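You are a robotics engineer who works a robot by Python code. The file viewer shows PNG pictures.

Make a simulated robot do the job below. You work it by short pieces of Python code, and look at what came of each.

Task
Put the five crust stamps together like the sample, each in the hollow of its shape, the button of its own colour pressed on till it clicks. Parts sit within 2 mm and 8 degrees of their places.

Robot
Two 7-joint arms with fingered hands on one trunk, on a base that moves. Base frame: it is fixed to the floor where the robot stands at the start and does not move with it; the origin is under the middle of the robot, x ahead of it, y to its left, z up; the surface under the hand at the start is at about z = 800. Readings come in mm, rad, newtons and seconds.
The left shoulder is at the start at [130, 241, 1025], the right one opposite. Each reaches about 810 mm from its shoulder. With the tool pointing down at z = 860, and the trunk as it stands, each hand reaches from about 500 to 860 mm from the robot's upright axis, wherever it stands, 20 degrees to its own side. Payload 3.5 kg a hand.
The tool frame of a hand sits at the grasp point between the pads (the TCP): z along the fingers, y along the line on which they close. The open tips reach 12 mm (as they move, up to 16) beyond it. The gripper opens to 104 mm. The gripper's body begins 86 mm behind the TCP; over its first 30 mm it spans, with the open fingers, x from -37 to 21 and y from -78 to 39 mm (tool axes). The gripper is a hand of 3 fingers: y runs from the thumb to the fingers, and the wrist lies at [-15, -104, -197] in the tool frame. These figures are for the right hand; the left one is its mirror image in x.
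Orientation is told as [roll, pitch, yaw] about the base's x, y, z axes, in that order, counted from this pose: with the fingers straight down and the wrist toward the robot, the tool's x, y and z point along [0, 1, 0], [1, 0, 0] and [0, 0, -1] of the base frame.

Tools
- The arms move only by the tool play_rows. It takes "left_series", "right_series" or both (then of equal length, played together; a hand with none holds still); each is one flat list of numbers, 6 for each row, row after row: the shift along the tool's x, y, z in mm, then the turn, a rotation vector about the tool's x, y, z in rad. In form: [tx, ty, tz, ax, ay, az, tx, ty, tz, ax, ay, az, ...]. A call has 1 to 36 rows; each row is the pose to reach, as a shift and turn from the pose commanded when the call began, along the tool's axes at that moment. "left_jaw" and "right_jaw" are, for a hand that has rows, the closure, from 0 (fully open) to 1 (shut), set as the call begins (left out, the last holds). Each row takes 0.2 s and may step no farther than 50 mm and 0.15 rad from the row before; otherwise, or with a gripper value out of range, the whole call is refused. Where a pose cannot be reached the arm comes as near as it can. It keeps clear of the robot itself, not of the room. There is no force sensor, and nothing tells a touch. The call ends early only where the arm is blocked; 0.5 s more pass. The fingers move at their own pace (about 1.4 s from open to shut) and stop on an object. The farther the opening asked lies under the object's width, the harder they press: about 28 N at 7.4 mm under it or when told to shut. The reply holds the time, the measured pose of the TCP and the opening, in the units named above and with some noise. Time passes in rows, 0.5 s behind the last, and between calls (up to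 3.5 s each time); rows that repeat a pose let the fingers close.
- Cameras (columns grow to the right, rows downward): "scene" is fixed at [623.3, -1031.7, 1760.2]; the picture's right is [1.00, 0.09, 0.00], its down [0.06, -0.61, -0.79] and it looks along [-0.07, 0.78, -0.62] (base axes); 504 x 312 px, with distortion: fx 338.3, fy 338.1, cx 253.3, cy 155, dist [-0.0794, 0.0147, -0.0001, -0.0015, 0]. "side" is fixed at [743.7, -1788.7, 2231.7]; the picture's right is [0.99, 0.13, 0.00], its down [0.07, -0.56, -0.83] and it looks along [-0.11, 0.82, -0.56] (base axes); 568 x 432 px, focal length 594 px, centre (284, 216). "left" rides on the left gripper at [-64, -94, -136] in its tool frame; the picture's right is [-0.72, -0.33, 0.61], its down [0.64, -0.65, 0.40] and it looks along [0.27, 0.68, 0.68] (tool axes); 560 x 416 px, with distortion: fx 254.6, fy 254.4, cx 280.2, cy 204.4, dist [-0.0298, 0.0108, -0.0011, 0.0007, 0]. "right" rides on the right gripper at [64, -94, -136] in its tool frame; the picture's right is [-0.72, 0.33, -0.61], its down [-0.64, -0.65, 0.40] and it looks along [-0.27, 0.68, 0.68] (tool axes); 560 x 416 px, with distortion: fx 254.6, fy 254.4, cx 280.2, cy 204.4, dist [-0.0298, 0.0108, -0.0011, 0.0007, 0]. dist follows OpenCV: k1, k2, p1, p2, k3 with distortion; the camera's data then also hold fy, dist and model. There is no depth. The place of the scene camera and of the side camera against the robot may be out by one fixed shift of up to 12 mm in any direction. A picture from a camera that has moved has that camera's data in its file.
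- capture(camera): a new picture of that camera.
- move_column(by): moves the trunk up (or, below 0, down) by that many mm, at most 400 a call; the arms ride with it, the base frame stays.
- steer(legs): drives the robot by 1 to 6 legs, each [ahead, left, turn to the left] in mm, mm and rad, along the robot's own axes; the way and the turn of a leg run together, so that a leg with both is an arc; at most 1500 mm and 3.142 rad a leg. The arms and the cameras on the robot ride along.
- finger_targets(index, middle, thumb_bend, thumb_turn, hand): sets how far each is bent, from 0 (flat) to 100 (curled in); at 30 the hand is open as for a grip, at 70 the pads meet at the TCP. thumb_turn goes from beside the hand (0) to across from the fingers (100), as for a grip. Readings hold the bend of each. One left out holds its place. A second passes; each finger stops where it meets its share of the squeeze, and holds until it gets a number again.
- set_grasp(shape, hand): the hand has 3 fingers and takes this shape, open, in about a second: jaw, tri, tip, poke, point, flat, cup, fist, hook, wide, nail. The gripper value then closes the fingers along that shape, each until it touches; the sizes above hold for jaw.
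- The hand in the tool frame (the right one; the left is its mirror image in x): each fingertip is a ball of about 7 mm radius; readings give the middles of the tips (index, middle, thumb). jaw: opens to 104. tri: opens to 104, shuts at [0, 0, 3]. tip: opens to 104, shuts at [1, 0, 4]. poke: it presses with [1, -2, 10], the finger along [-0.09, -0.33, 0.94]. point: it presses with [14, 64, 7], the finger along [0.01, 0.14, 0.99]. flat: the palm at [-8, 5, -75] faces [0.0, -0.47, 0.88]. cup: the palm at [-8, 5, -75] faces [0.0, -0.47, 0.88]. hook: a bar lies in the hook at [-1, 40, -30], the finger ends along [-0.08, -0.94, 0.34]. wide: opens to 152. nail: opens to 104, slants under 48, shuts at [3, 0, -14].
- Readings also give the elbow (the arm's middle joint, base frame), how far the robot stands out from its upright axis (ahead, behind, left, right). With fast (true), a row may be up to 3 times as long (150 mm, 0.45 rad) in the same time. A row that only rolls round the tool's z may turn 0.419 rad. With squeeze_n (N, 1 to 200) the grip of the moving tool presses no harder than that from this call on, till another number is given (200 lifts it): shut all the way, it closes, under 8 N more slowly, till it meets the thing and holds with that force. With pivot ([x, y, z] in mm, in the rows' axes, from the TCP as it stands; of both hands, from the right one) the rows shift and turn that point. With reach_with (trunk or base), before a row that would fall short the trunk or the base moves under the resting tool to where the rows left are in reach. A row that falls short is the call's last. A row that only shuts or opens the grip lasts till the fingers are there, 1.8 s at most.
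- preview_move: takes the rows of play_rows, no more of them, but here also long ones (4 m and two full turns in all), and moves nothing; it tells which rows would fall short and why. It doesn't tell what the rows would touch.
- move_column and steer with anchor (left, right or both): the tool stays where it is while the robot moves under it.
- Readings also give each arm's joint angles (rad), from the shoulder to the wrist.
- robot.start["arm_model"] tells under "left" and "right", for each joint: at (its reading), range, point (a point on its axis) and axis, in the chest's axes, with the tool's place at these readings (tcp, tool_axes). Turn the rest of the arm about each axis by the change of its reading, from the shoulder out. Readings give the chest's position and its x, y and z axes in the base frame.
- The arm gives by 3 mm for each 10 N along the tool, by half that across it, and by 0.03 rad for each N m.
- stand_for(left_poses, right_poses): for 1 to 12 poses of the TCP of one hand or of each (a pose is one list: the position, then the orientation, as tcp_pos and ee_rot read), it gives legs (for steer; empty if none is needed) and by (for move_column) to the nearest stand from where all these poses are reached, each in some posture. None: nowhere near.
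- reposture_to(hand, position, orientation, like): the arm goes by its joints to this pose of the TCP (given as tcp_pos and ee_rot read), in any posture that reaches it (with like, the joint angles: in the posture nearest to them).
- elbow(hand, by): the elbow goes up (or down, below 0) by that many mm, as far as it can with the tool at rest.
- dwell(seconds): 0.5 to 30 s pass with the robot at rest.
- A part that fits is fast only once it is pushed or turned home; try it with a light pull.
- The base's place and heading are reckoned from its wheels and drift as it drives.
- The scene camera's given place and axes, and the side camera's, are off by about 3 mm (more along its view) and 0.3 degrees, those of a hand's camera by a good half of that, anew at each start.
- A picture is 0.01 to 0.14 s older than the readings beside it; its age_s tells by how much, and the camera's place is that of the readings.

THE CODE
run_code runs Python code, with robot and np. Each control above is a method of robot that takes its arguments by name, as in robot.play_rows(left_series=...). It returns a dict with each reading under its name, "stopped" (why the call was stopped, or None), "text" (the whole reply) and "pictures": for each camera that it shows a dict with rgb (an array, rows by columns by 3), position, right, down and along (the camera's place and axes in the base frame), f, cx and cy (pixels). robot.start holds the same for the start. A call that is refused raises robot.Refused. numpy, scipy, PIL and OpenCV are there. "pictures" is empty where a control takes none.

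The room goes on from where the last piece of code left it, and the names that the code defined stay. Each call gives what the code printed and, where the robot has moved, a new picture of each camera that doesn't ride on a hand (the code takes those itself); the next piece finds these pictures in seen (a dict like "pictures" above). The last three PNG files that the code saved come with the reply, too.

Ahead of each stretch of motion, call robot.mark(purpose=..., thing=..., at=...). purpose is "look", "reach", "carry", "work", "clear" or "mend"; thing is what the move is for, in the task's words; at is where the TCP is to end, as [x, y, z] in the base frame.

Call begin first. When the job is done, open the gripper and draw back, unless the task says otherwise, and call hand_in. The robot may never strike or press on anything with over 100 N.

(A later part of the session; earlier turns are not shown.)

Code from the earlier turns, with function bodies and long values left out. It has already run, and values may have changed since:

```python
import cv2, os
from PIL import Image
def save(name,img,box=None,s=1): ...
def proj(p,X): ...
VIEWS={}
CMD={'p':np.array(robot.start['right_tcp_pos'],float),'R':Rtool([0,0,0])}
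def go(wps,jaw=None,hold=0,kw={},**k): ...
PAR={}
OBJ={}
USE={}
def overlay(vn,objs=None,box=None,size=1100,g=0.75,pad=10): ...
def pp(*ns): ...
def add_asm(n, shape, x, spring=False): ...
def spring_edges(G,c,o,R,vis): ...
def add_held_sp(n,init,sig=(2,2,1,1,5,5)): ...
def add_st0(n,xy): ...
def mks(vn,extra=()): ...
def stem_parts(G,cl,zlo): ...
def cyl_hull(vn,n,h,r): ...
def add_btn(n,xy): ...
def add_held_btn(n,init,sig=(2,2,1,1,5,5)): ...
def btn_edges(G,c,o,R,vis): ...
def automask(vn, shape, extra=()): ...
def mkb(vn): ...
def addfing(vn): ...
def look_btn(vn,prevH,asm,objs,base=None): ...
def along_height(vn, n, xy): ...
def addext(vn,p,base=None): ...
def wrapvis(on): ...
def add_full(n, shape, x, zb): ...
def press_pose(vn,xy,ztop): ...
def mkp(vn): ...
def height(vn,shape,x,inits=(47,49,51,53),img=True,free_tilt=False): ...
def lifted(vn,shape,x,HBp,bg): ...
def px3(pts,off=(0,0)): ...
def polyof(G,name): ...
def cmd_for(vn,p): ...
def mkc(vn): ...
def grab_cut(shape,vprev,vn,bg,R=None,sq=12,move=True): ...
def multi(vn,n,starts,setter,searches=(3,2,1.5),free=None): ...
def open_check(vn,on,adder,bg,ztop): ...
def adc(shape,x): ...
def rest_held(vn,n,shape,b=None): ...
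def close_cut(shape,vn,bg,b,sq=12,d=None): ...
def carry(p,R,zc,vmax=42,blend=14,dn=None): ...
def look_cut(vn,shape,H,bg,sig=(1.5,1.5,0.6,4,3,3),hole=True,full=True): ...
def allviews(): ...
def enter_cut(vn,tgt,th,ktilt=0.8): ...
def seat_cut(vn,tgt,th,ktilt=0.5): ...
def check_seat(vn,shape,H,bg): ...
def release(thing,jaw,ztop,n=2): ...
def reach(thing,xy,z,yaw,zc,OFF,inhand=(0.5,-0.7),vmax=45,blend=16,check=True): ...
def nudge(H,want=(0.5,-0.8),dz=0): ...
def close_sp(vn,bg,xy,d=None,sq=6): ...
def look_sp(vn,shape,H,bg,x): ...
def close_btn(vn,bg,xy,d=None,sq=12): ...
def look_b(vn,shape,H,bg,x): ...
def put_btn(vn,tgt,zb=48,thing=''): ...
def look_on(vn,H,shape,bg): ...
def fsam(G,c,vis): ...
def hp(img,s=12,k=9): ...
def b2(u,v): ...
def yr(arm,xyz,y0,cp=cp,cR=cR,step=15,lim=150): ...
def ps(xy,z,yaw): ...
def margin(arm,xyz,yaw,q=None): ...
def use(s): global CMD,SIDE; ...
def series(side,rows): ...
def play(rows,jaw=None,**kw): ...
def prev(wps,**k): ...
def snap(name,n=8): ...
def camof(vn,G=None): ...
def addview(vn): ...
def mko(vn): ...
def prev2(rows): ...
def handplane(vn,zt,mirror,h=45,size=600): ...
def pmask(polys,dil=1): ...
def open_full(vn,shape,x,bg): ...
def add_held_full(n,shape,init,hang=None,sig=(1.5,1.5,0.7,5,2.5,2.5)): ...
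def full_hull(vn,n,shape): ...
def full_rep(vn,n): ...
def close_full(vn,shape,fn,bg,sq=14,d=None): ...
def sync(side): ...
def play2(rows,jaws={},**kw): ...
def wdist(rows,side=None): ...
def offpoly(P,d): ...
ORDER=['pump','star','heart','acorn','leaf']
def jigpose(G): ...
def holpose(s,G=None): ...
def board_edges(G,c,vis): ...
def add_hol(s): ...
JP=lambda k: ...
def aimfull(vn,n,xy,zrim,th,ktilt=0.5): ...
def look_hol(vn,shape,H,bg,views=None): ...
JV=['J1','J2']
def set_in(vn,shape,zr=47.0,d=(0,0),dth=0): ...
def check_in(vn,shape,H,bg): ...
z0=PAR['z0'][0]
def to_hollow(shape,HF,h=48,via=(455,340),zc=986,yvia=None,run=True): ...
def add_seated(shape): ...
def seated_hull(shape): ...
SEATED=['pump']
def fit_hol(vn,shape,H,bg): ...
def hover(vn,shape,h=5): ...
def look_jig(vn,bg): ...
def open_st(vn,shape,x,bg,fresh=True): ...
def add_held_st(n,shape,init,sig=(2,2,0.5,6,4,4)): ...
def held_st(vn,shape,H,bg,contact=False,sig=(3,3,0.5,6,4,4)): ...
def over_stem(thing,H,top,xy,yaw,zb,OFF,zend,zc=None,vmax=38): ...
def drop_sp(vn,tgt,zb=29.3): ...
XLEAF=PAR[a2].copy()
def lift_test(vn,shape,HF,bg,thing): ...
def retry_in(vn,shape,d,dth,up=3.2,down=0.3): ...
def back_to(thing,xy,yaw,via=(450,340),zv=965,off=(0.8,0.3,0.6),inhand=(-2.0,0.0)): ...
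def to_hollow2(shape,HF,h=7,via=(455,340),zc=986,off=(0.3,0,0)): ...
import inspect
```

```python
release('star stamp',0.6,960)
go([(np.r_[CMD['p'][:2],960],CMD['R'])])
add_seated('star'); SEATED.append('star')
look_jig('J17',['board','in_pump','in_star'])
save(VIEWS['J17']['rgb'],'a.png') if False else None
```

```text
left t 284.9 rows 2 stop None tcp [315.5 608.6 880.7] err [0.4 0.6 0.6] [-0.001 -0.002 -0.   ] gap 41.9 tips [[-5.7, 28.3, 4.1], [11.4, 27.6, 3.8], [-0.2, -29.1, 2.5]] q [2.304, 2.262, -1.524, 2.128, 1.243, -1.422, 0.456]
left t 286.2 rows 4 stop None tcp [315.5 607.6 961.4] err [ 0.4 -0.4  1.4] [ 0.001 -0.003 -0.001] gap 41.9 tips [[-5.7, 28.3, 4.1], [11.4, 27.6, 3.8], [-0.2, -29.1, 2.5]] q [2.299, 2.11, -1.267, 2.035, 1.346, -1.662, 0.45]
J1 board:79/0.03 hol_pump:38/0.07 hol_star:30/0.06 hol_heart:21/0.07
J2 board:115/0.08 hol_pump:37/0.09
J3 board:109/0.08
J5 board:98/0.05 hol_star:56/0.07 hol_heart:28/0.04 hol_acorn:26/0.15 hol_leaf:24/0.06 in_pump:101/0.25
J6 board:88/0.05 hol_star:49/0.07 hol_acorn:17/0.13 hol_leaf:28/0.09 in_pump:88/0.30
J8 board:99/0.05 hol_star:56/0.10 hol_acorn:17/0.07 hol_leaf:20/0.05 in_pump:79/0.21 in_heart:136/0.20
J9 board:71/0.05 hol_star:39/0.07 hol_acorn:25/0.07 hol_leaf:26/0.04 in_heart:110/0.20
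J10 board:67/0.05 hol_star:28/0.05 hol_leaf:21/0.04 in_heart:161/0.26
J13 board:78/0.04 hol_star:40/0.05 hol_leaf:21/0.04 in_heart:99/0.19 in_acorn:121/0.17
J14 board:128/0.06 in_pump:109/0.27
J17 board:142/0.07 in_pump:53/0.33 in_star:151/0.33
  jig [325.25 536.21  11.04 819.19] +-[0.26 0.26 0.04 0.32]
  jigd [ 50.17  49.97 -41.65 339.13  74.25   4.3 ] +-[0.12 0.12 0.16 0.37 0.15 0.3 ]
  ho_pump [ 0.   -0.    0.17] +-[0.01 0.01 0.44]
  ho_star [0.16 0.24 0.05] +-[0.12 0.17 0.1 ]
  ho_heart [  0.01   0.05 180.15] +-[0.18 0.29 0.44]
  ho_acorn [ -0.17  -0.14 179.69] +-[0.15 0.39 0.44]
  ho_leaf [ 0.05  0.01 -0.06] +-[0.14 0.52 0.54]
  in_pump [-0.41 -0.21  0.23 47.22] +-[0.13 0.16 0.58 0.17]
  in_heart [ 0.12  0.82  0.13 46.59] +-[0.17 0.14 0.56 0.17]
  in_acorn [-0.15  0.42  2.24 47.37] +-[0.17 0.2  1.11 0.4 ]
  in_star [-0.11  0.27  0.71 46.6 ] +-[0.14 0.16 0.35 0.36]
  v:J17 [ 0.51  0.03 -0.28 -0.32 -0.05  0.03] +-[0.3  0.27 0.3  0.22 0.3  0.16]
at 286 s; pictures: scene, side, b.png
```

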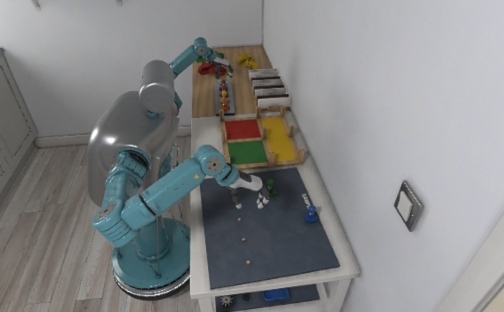

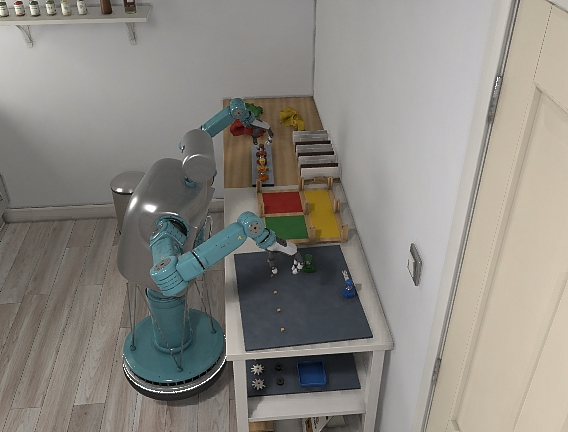

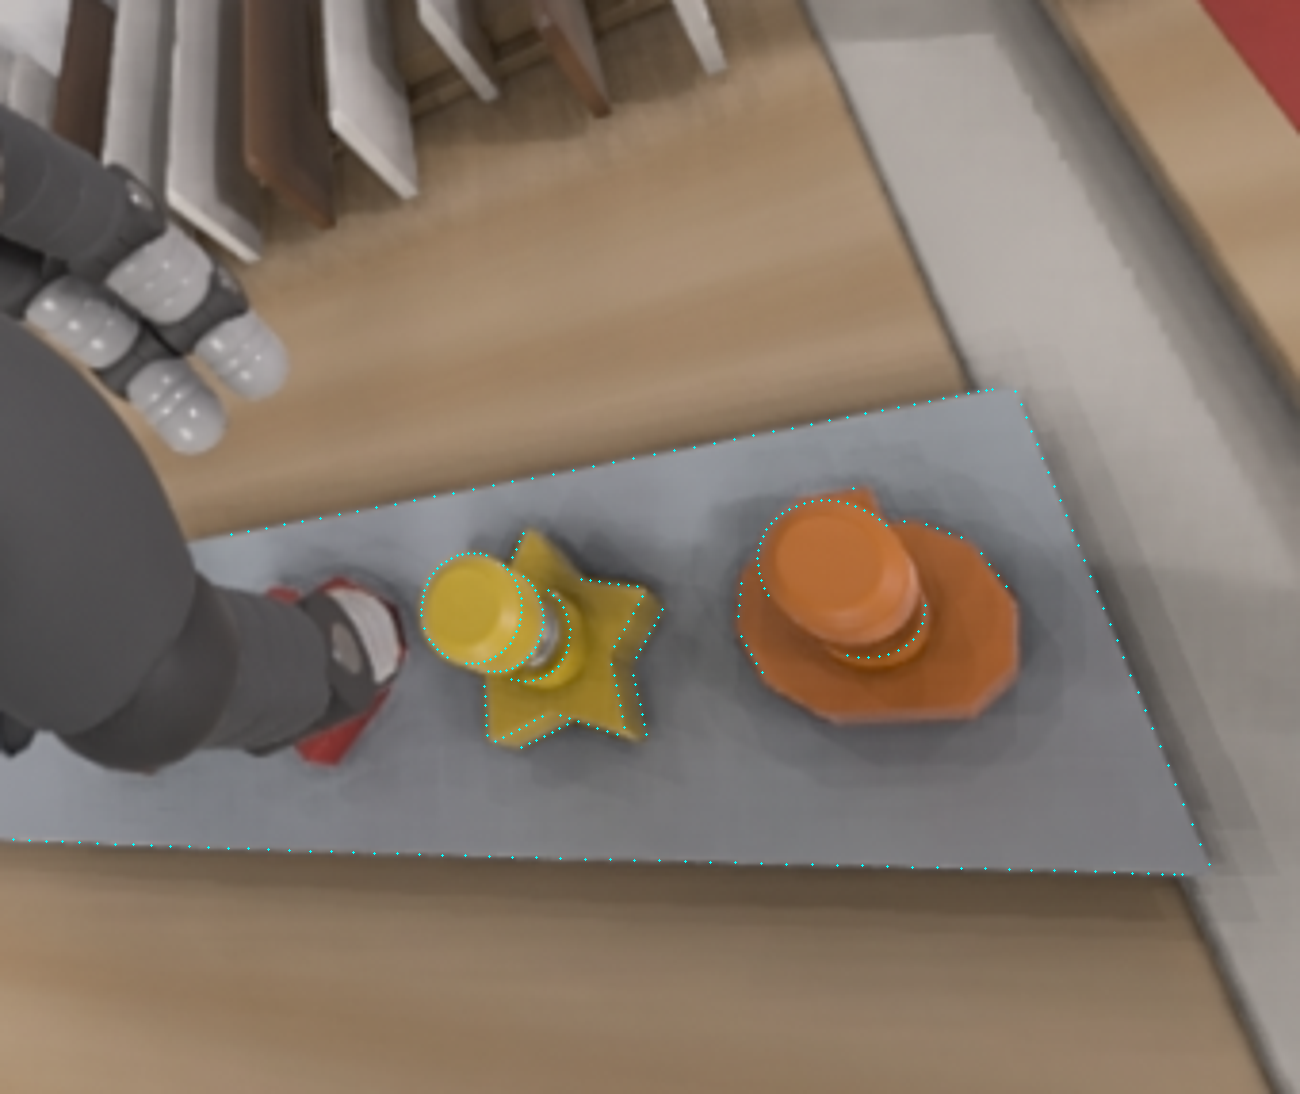

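```python
print(list(VIEWS)[-25:]); print(XLEAF)
for k in list(VIEWS)[-12:]: print(k,USE.get(k))
back_to('leaf stamp',XLEAF[:2],15)
bgL=['mat','peg1','peg2','peg3','peg4','sample']
fnL,HL=open_full('LF1','leaf',XLEAF,bgL)
Image.fromarray(overlay('LF1',USE['LF1'],box=(0,0,560,416),size=1120)).save('a.png')
```

```text
['L7', 'L8', 'L9', 'L10', 'L11', 'L12', 'L13', 'J9', 'J10', 'J11', 'J12', 'J13', 'y1', 'y2', 'y3', 'y4', 'y5', 'y6', 'L14', 'L15', 'L16', 'J14', 'J15', 'J16', 'J17']
[599.57364353 -79.12618729 -18.9327543 ]
y2 ['mat', 'peg2', 'peg3', 'peg4', 'peg5', 'sample', 'f_leaf', 'tmp_y2']
y3 ['mat', 'peg1', 'peg2', 'peg3', 'sample', 'f_leaf', 'H_y3', 'a2_star']
y4 ['mat', 'peg1', 'peg2', 'peg3', 'sample', 'f_leaf', 'H_y4', 'a2_star']
y5 ['mat', 'peg1', 'peg2', 'peg3', 'sample', 'f_leaf', 'a2_star_y5', 'H_y5']
y6 ['mat', 'peg1', 'peg2', 'peg3', 'sample', 'f_leaf', 'a2_star_y6', 'H_y6']
L14 ['mat', 'peg1', 'peg2', 'peg3', 'peg4', 'sample', 'f_leaf', 'f_star_L14']
L15 ['mat', 'peg1', 'peg2', 'peg3', 'sample', 'f_leaf', 'H_L15']
L16 ['mat', 'peg1', 'peg2', 'peg3', 'sample', 'f_leaf', 'H_L16']
J14 ['board', 'in_pump', 'H_J14']
J15 ['board', 'in_pump', 'H_J15']
J16 ['board', 'in_pump', 'H_J16']
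J17 ['board', 'in_pump', 'in_star']
[339. 315. 294. 279. 268. 264. 265. 269. 276. 289. 307. 330. 355. 384. 414. 447. 481. 502. 499. 497.]
every row is in reach
left t 290.5 rows 20 stop None tcp [600.8 -78.9 876.5] err [0.1 0.  0.5] [ 0.005 -0.002  0.002] gap 41.9 tips [[-5.7, 28.3, 4.1], [11.4, 27.6, 3.8], [-0.2, -29.1, 2.5]] q [2.096, -0.119, -1.665, 1.293, 1.162, -1.581, 1.674]
36.6 (110, 0.30108338932333) [598.43 -79.44 -18.39]
36.3 (110, 0.29866245346814624) [598.44 -79.45 -18.23]
35.0 (107, 0.29873505483799323) [598.32 -79.3  -17.79]
LF1 mat:27/0.08 sample:173/0.26 f_leaf_LF1:109/0.21
  f_leaf_LF1 [598.48 -79.07 -17.99] +-[0.41 0.4  1.53]
  f_leaf_LF1_b [-0.03 -0.2  51.55] +-[0.34 0.36 0.53]
LF1 fit [601.3  -79.12 877.65] | cam [-1.5 -0.1 -0.9 -0.1  3.3 -1.2] | read [-0.5  0.2 -1.1  2.7  0.  -0.5] | cmd [-0.6  0.2 -1.7 -1.9  1.9 -2.7]
button top in hand [-2.78  0.61  2.14]
at 290 s; pictures: scene, side, b.png, a.png
```

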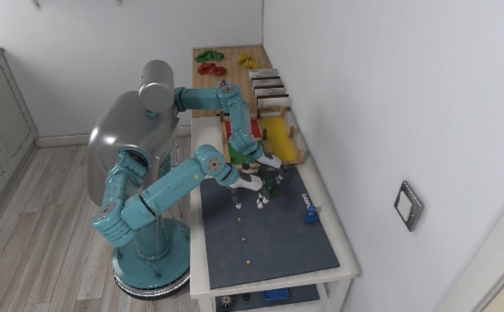

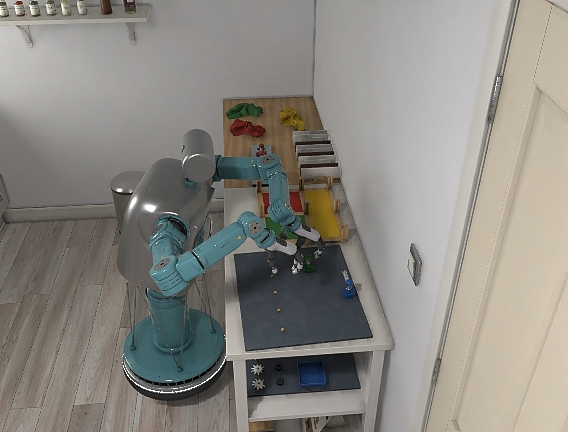

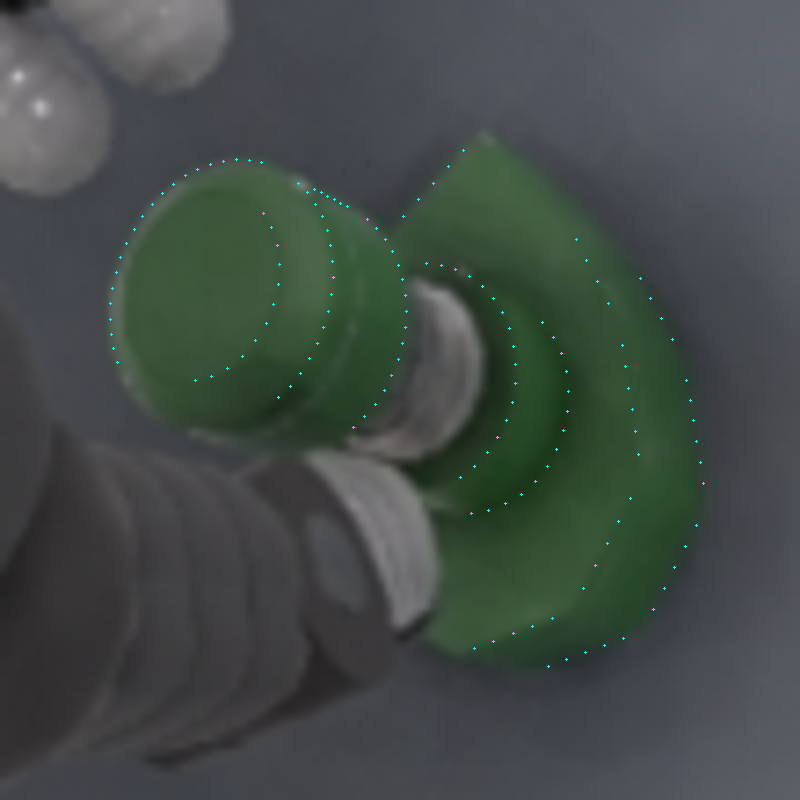

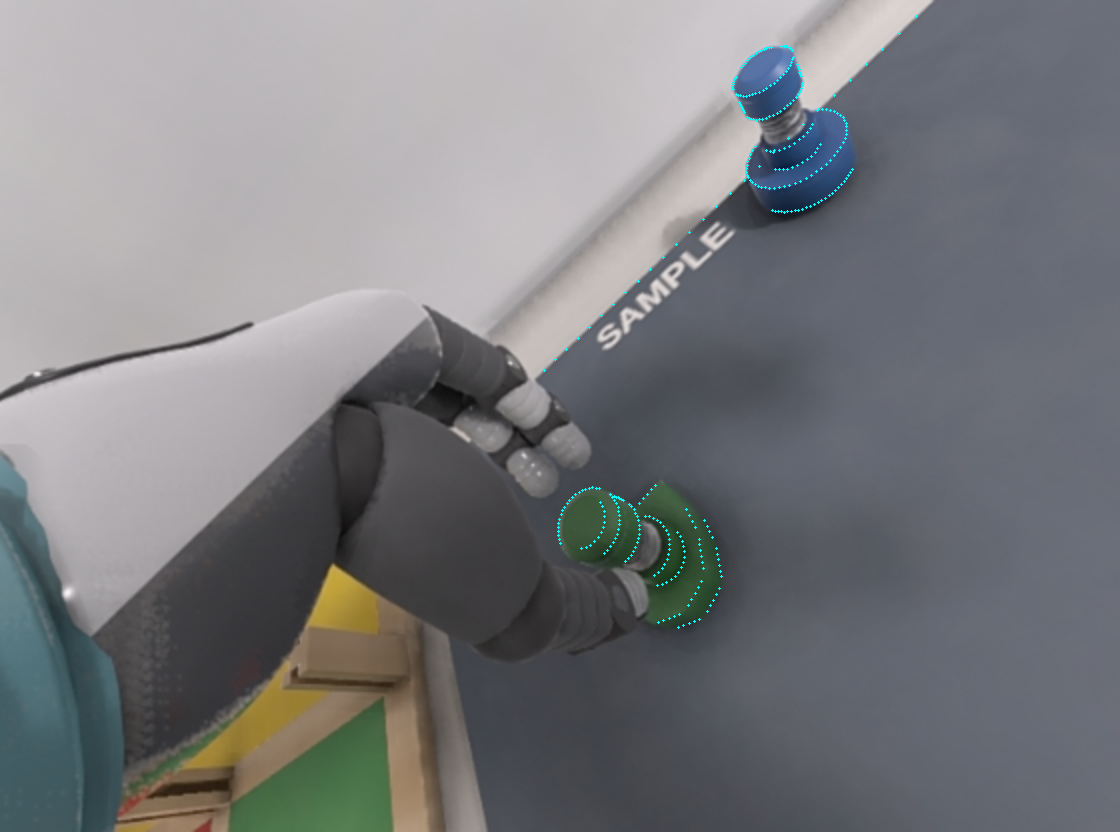

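```python
HFL=close_full('LF2','leaf',fnL,bgL,sq=14)
HFL=lift_test('LF3','leaf',HFL,bgL,'leaf stamp')
```

```text
left t 292.0 rows 1 stop None tcp [600.1 -79.7 877.2] err [-0.6 -0.8  1.2] [ 0.005 -0.002  0.002] gap 18.0 tips [[-5.7, 14.7, 4.1], [10.8, 12.9, 4.1], [-0.6, -20.1, 3.1]] q [2.096, -0.119, -1.667, 1.295, 1.161, -1.581, 1.676]
31.4 (92, 0.22859507798152526) [ -3.66  -0.16   2.98 -34.01   0.77  -1.18]
30.7 (88, 0.266178436528966) [ -3.65  -0.09   2.97 -33.79   0.79  -1.19]
28.8 (93, 0.2836055788074159) [ -3.08   0.28   2.99 -33.58   0.42  -0.61]
LF2 H_LF2:91/0.25
  H_LF2 [ -3.66  -0.12   2.97 -33.87   0.7   -1.1 ] +-[0.33 0.23 0.29 1.53 0.54 0.56]
rim [597.74 -79.97 864.22] cutter bottom [598.68 -78.83 812.29] heading -18.7 tilt [-0.98 -1.14] hang 51.95
left t 292.9 rows 2 stop None tcp [601.1 -79.6 887.8] err [ 0.4 -0.7  1.8] [ 0.005 -0.002  0.002] gap 16.4 tips [[-5.9, 13.9, 4.5], [10.8, 12.9, 4.1], [-0.2, -19.3, 3.4]] q [2.11, -0.117, -1.651, 1.292, 1.171, -1.593, 1.662]
40.3 (101, 0.23745884528560682) [ -2.62   0.23   2.84 -35.48   0.86   0.21]
39.2 (104, 0.281540696815514) [ -2.93  -0.08   2.93 -35.7    1.14  -0.09]
27.3 (81, 0.3873191487014708) [ -3.53   0.21   2.84 -33.09  -0.18  -4.28]
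37.2 (104, 0.3031760621839261) [ -3.23  -0.29   3.05 -35.94   2.07  -1.26]
36.9 (105, 0.2891849545425631) [ -3.16  -0.21   3.05 -35.73   1.91  -1.23]
36.0 (104, 0.2812629088179215) [ -2.99  -0.02   3.02 -35.73   1.93  -1.01]
34.9 (87, 0.2308167948671313) [ -3.29  -0.19   2.96 -33.34   2.06  -2.33]
34.1 (100, 0.3241364546444572) [ -3.35  -0.32   2.95 -34.94   2.39  -2.29]
33.2 (97, 0.31402961594729195) [ -3.06  -0.03   2.93 -34.26   2.13  -2.13]
LF3 H_LF3:103/0.28
  H_LF3 [ -2.84   0.05   2.92 -35.68   1.04  -0.02] +-[0.5  0.28 0.59 1.73 0.55 0.7 ]
  H_LF3_h [55.69  0.01  0.04] +-[1.19 0.28 0.29]
rim [597.83 -78.9  874.59] cutter bottom [597.65 -77.73 818.91] heading -20.5 tilt [ 0.21 -1.17] hang 55.69
cutter over mat 6.6
at 293 s; pictures: scene, side, b.png, a.png
```

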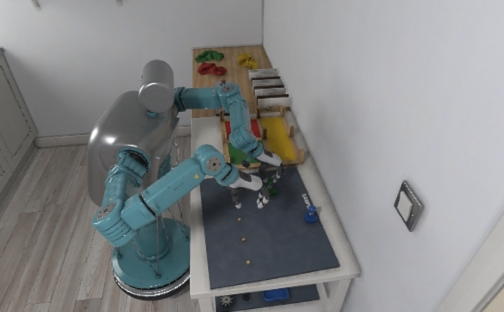

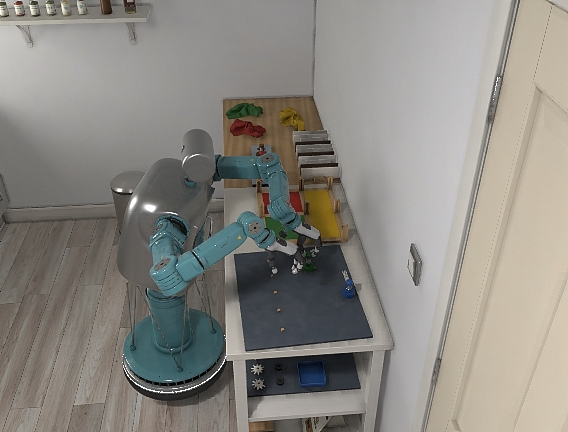

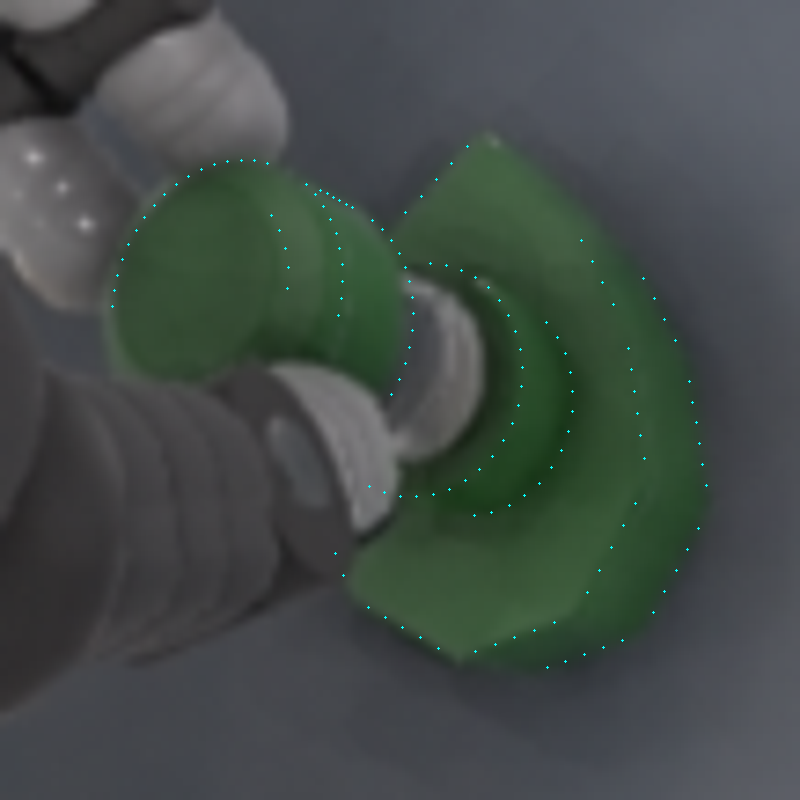

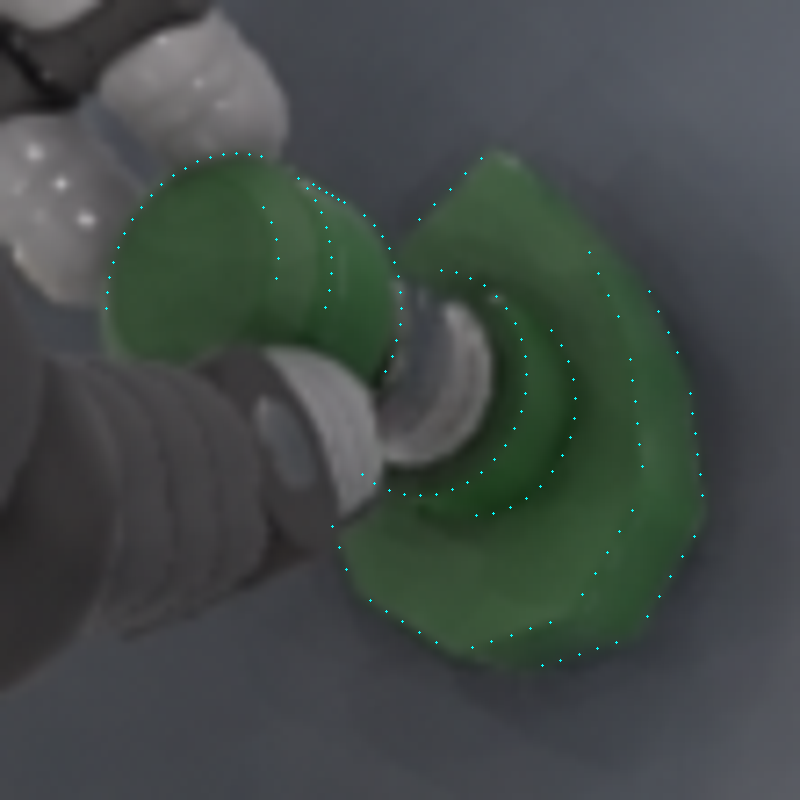

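```python
print(VIEWS['LF3'].keys())
c2,c3=camof('LF2'),camof('LF3')
X2,T2,V2=OBJ['H_LF2']['f'](PAR,c2,True)
def im(vn):
    v=VIEWS[vn]
    for k in ('rgb','img','im'):
        if k in v: return np.array(v[k])
    return np.array(v['pic']['rgb'])
def crop(vn,pts,box=(265,225,385,345),S=8):
    a=im(vn).astype(float)/255; a=(np.clip(a*2.0,0,1)**0.9*255).astype(np.uint8)
    x0,y0,x1,y1=box; b=cv2.resize(a[y0:y1,x0:x1],None,fx=S,fy=S,interpolation=cv2.INTER_CUBIC)
    for P,col in pts:
        for u,w in P: cv2.circle(b,(int((u-x0+0.5)*S),int((w-y0+0.5)*S)),1,col,-1)
    return b
low=X2[:,2]<z0+20
A=crop('LF2',[(proj(c2,X2[V2&low]),(255,0,0))]); B=crop('LF3',[(proj(c3,X2[V2&low]),(255,0,0))])
Image.fromarray(np.hstack([A,B])).save('a.png')
```

```text
dict_keys(['position', 'right', 'down', 'along', 'f', 'cx', 'cy', 'fy', 'dist', 'model', 'age_s', 'rgb', 'side', 'tcp', 'rot', 'tips', 'cmd', 'q', 'f32', 'pa', 'Ra', 'p0', 'R0', 'epoch', 'mask', 'mask2'])
at 293 s; pictures: a.png
```

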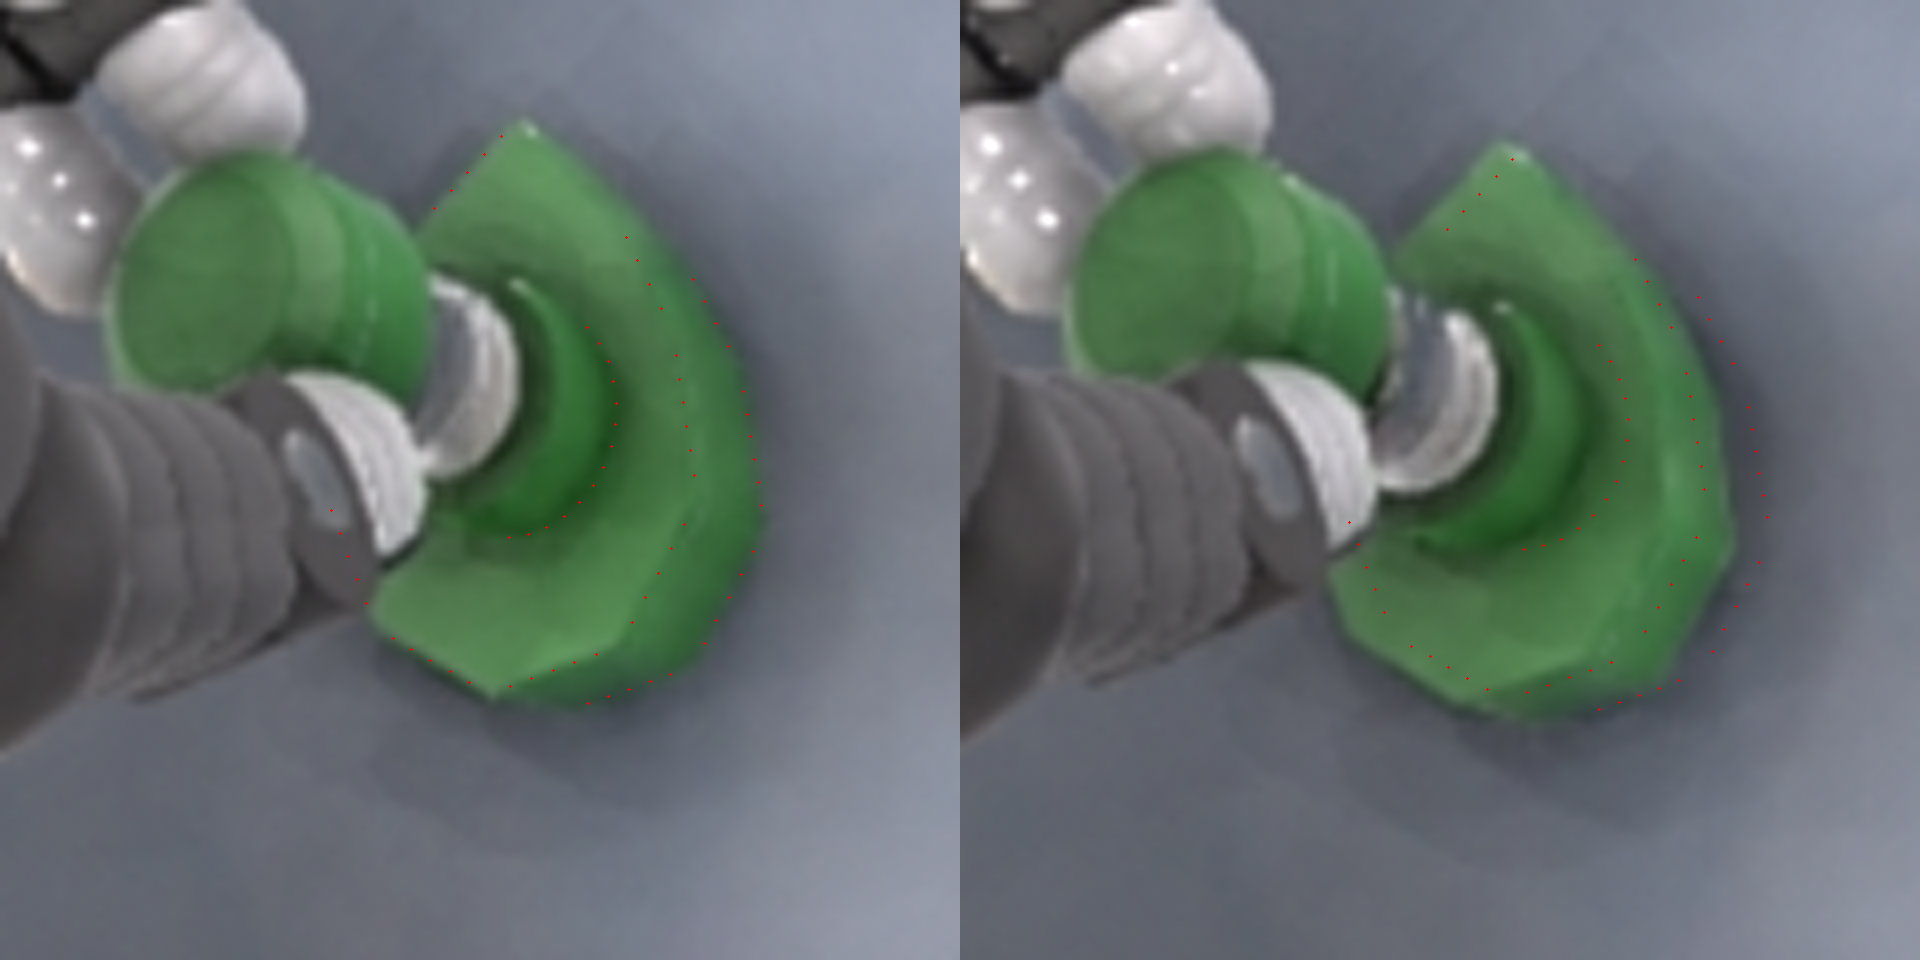

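```python
to_hollow2('leaf',HFL)
v=snap('J18'); addview('J18')
fit_hol('J18','leaf',HFL,['board','in_acorn','in_heart'])
```

```text
yaw 46.7 [501. 505. 511. 486. 454. 424. 395. 368. 344. 323. 306. 293. 285. 282. 284. 292. 305. 323. 345. 370. 398. 428. 459. 492. 526. 542. 534. 531. 530.]
[[325. 684. 982.]
 [310. 724. 981.]
 [295. 764. 981.]
 [280. 805. 980.]
 [271. 828. 962.]
 [271. 829. 920.]
 [271. 829. 903.]
 [271. 829. 895.]]
every row is in reach
left fingertips at the last pose, as now bent (base frame): [[286.0, 834.0, 892.0], [272.0, 846.0, 892.0], [258.0, 815.0, 893.0]]
left t 299.2 rows 29 stop None tcp [270.7 830.3 895.9] err [-0.3  1.5  1. ] [-0.002  0.002  0.001] gap 16.8 tips [[-5.6, 13.4, 4.4], [10.9, 12.0, 4.1], [-0.8, -18.3, 3.2]] q [2.445, 1.906, -1.459, 1.044, 1.161, -1.375, -0.162]
68.3 (127, 0.23375367961399768) [ -1.28   1.61   2.89 -35.15  -0.79   1.  ]
68.3 (124, 0.22509579509395622) [ -1.3    1.58   2.9  -35.12  -0.77   0.97]
67.1 (128, 0.2453885468163124) [ -1.43   1.46   2.9  -35.16  -0.66   0.83]
J18 H_J18:125/0.21
  H_J18 [ -1.25   1.58   2.9  -34.98  -0.53   0.88] +-[0.31 0.19 0.34 0.82 0.38 0.35]
  H_J18_h [55.81  0.06 -0.1 ] +-[0.38 0.25 0.26]
J1 board:79/0.03 hol_pump:38/0.07 hol_star:30/0.06 hol_heart:21/0.08
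J2 board:115/0.08 hol_pump:37/0.09
J3 board:109/0.08
J5 board:98/0.05 hol_star:56/0.07 hol_heart:28/0.04 hol_acorn:26/0.15 hol_leaf:24/0.07 in_pump:101/0.25
J6 board:88/0.04 hol_star:49/0.08 hol_acorn:17/0.12 hol_leaf:28/0.09 in_pump:88/0.31
J8 board:99/0.05 hol_star:56/0.11 hol_acorn:17/0.07 hol_leaf:20/0.06 in_pump:79/0.21 in_heart:136/0.19
J9 board:71/0.05 hol_star:39/0.07 hol_acorn:25/0.08 hol_leaf:26/0.04 in_heart:110/0.20
J10 board:67/0.06 hol_star:28/0.05 hol_leaf:21/0.04 in_heart:161/0.27
J13 board:78/0.04 hol_star:40/0.04 hol_leaf:21/0.06 in_heart:99/0.18 in_acorn:122/0.21
J14 board:128/0.07 in_pump:109/0.26
J17 board:142/0.07 in_pump:53/0.33 in_star:150/0.34
J18 board:46/0.07 in_acorn:113/0.16 in_heart:14/0.24
  jig [325.29 536.21  11.04 819.25] +-[0.25 0.25 0.03 0.3 ]
  jigd [ 50.16  49.97 -41.64 339.15  74.25   4.32] +-[0.12 0.12 0.16 0.35 0.15 0.29]
  hold [3.33] +-[0.03]
  ho_pump [ 0.   -0.    0.17] +-[0.01 0.01 0.44]
  ho_star [0.16 0.24 0.05] +-[0.12 0.17 0.1 ]
  ho_heart [  0.01   0.05 180.15] +-[0.18 0.29 0.44]
  ho_acorn [ -0.17  -0.14 179.69] +-[0.15 0.39 0.44]
  ho_leaf [ 0.05  0.02 -0.08] +-[0.14 0.52 0.54]
  in_pump [-0.41 -0.21  0.13 47.21] +-[0.13 0.16 0.6  0.17]
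  in_heart [ 0.12  0.81  0.1  46.6 ] +-[0.17 0.14 0.55 0.17]
  in_acorn [-0.18  0.45  1.46 47.57] +-[0.14 0.16 0.85 0.28]
  in_star [-0.14  0.27  0.79 46.39] +-[0.13 0.16 0.35 0.36]
  v:J18 [-0.36 -0.05 -0.6   0.09 -0.02 -0.03] +-[0.26 0.27 0.28 0.27 0.28 0.22]
rim [268.   830.27 882.26] cutter bottom [267.78 829.06 826.47] heading 11.7 tilt [0.31 1.16] hang 55.81
hollow [268.47 827.74 819.25] 11.0 stamp - hollow [-0.69  1.32  7.22] 0.7
at 299 s; pictures: scene, side, b.png
```

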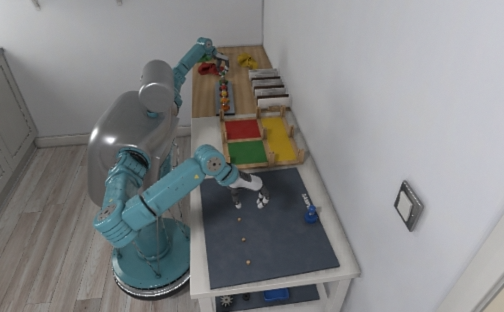

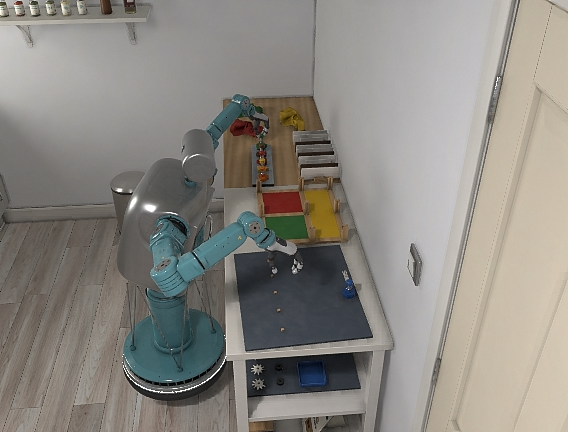

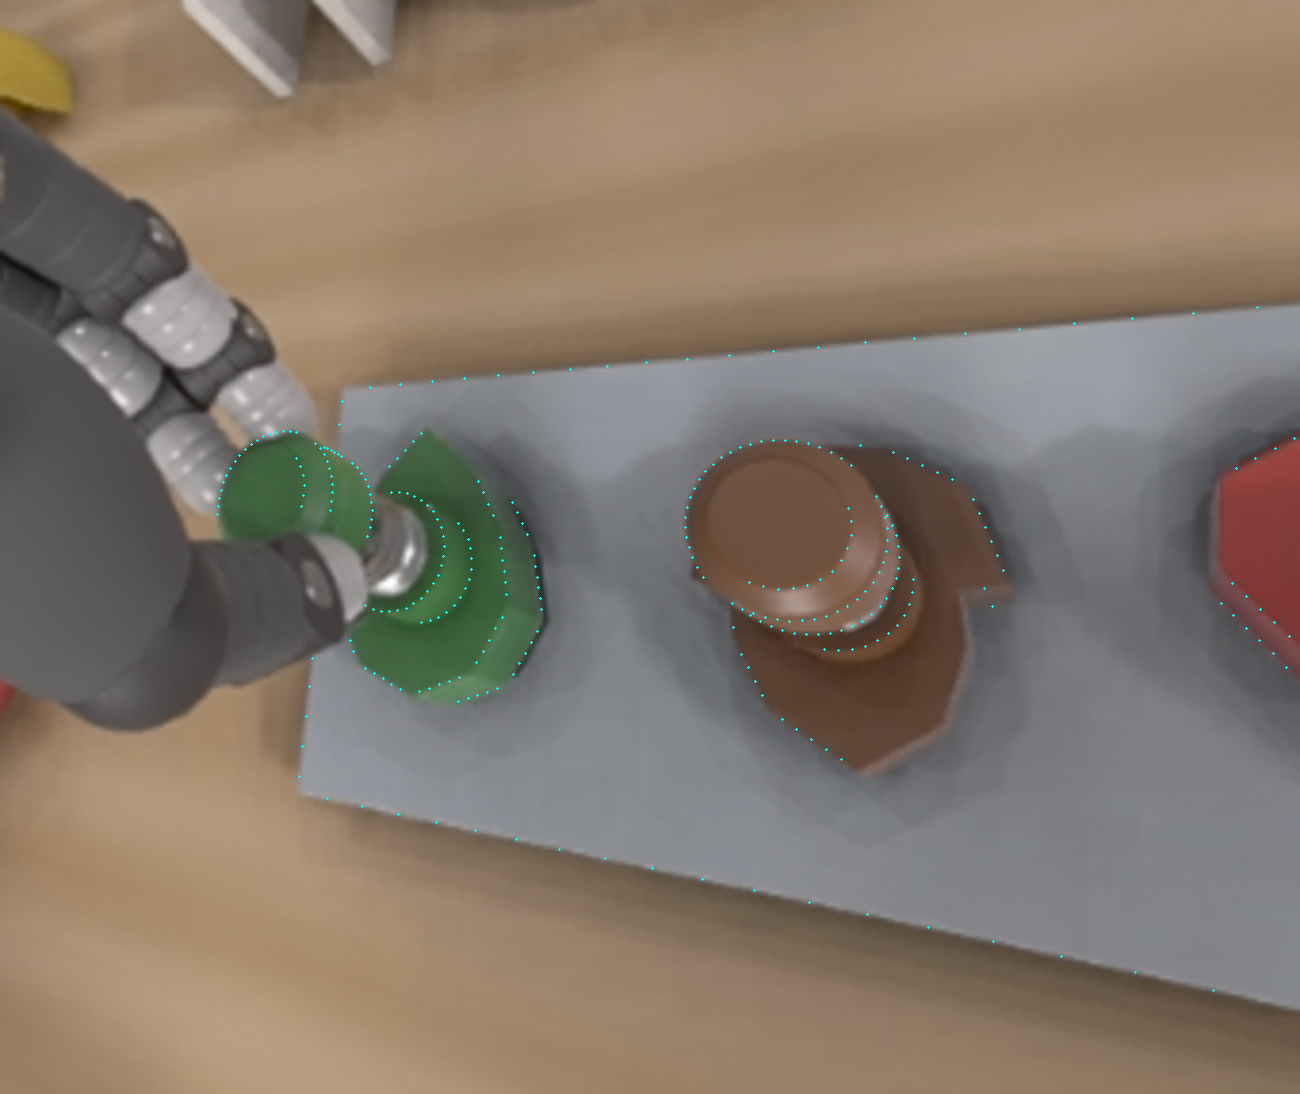

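```python
Image.fromarray(overlay('J13',['hol_leaf'],size=700,pad=14)).save('a.png')
Image.fromarray(overlay('J18',['hol_leaf'],box=(290,225,380,330),size=1000)).save('b.png')
Image.fromarray(overlay('J9',['hol_leaf'],size=700,pad=14)).save('c.png')
```

```text
at 299 s; pictures: a.png, b.png, c.png
```

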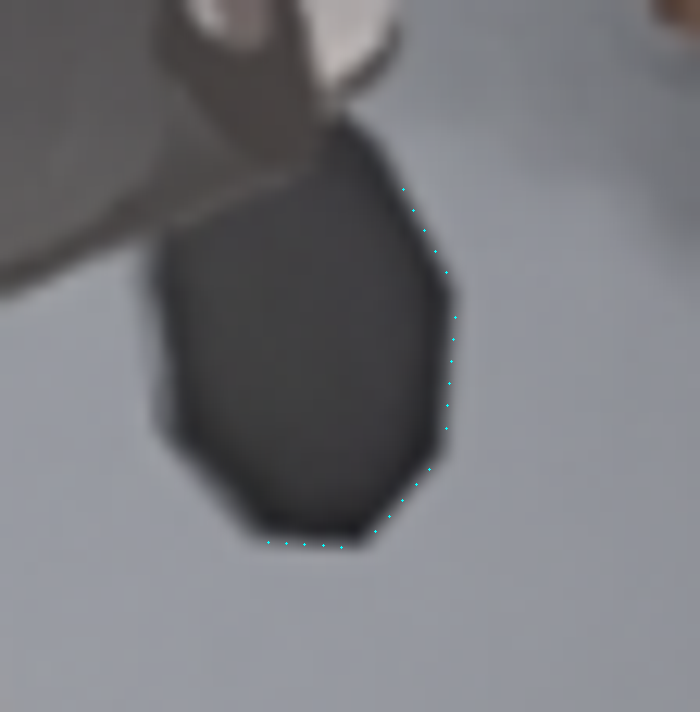

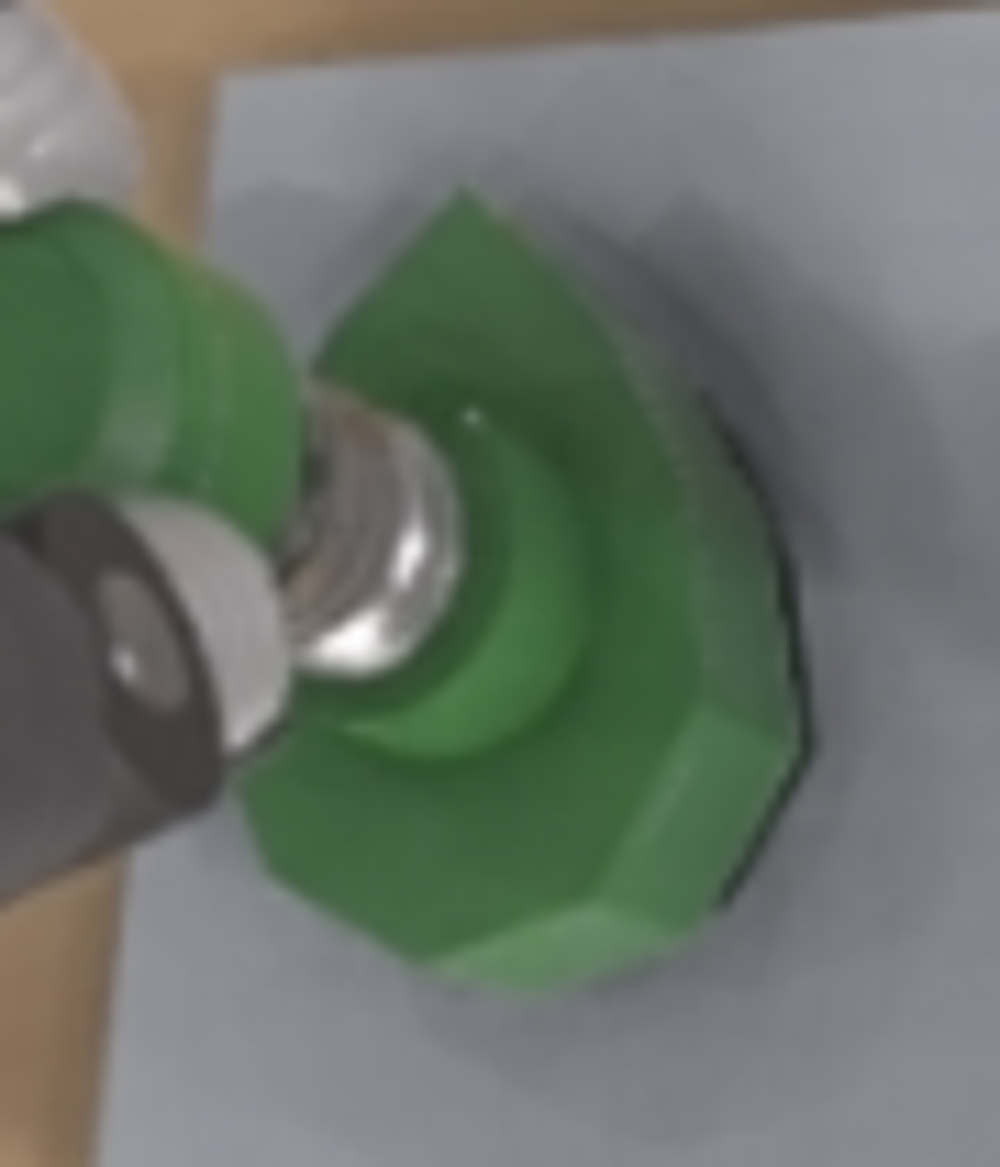

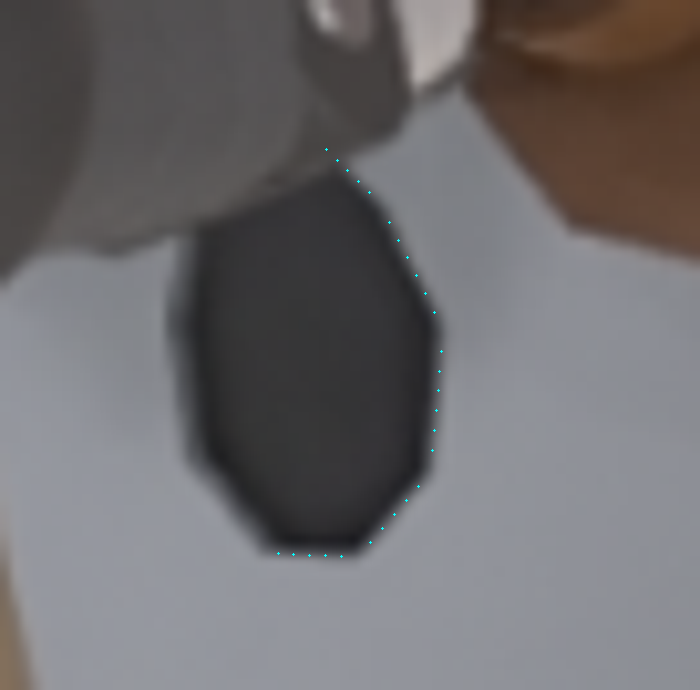

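```python
hover('J18','leaf',h=2.8)
v=snap('J19'); addview('J19')
fit_hol('J19','leaf',PAR['H_J18'].copy(),['board','in_acorn','in_heart'])
```

```text
left t 300.1 rows 2 stop None tcp [271.3 827.4 890.7] err [-0.2  0.9  0.6] [ 0.003 -0.003 -0.001] gap 16.8 tips [[-5.6, 13.4, 4.4], [10.9, 12.0, 4.1], [-0.8, -18.3, 3.2]] q [2.45, 1.937, -1.484, 1.093, 1.173, -1.347, -0.155]
60.1 (117, 0.2464996134375924) [ -1.06   1.59   2.88 -35.19  -0.75   1.19]
60.0 (119, 0.25545960186646854) [ -1.09   1.58   2.88 -35.22  -0.72   1.16]
59.6 (118, 0.26721972692559404) [ -1.13   1.55   2.88 -35.2   -0.71   1.12]
J19 H_J19:115/0.22
  H_J19 [ -1.05   1.54   2.86 -35.    -0.42   0.94] +-[0.32 0.2  0.35 0.91 0.41 0.39]
  H_J19_h [55.89  0.   -0.15] +-[0.4  0.26 0.27]
J1 board:79/0.03 hol_pump:38/0.07 hol_star:30/0.06 hol_heart:21/0.08
J2 board:115/0.08 hol_pump:37/0.09
J3 board:109/0.08
J5 board:98/0.05 hol_star:56/0.08 hol_heart:28/0.04 hol_acorn:26/0.15 hol_leaf:24/0.07 in_pump:101/0.21
J6 board:88/0.04 hol_star:49/0.08 hol_acorn:17/0.14 hol_leaf:28/0.09 in_pump:88/0.32
J8 board:99/0.05 hol_star:56/0.11 hol_acorn:17/0.07 hol_leaf:20/0.06 in_pump:66/0.18 in_heart:136/0.19
J9 board:71/0.05 hol_star:39/0.07 hol_acorn:26/0.08 hol_leaf:26/0.04 in_heart:110/0.20
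J10 board:67/0.05 hol_star:28/0.05 hol_leaf:21/0.05 in_heart:161/0.27
J13 board:78/0.05 hol_star:40/0.05 hol_leaf:21/0.05 in_heart:99/0.18 in_acorn:122/0.22
J14 board:128/0.07 in_pump:109/0.26
J17 board:142/0.07 in_pump:53/0.33 in_star:150/0.33
J18 board:46/0.07 in_acorn:113/0.17 in_heart:14/0.17
J19 in_acorn:110/0.17 in_heart:15/0.12
  jig [325.25 536.19  11.04 819.21] +-[0.24 0.24 0.03 0.29]
  jigd [ 50.17  49.98 -41.65 339.21  74.26   4.31] +-[0.12 0.12 0.16 0.33 0.15 0.29]
  hold [3.33] +-[0.03]
  ho_pump [ 0.   -0.    0.16] +-[0.01 0.01 0.44]
  ho_star [0.15 0.23 0.05] +-[0.12 0.17 0.1 ]
  ho_heart [  0.01   0.04 180.15] +-[0.18 0.29 0.44]
  ho_acorn [ -0.18  -0.15 179.67] +-[0.15 0.39 0.44]
  ho_leaf [ 0.05  0.02 -0.08] +-[0.14 0.52 0.54]
  in_pump [-0.42 -0.22 -0.7  47.21] +-[0.13 0.16 0.68 0.17]
  in_heart [ 0.12  0.81  0.08 46.62] +-[0.17 0.14 0.54 0.16]
  in_acorn [-0.17  0.5   1.09 47.51] +-[0.14 0.15 0.77 0.25]
  in_star [-0.15  0.27  0.81 46.33] +-[0.13 0.16 0.35 0.36]
  v:J19 [ 0.53  0.27  0.14 -0.01 -0.06  0.16] +-[0.26 0.25 0.4  0.33 0.35 0.32]
rim [269.62 828.23 877.61] cutter bottom [269.65 828.07 821.72] heading 10.9 tilt [-0.    0.02] hang 55.89
hollow [268.43 827.76 819.21] 11.0 stamp - hollow [1.22 0.32 2.51] -0.0
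at 300 s; pictures: scene, side, b.png
```

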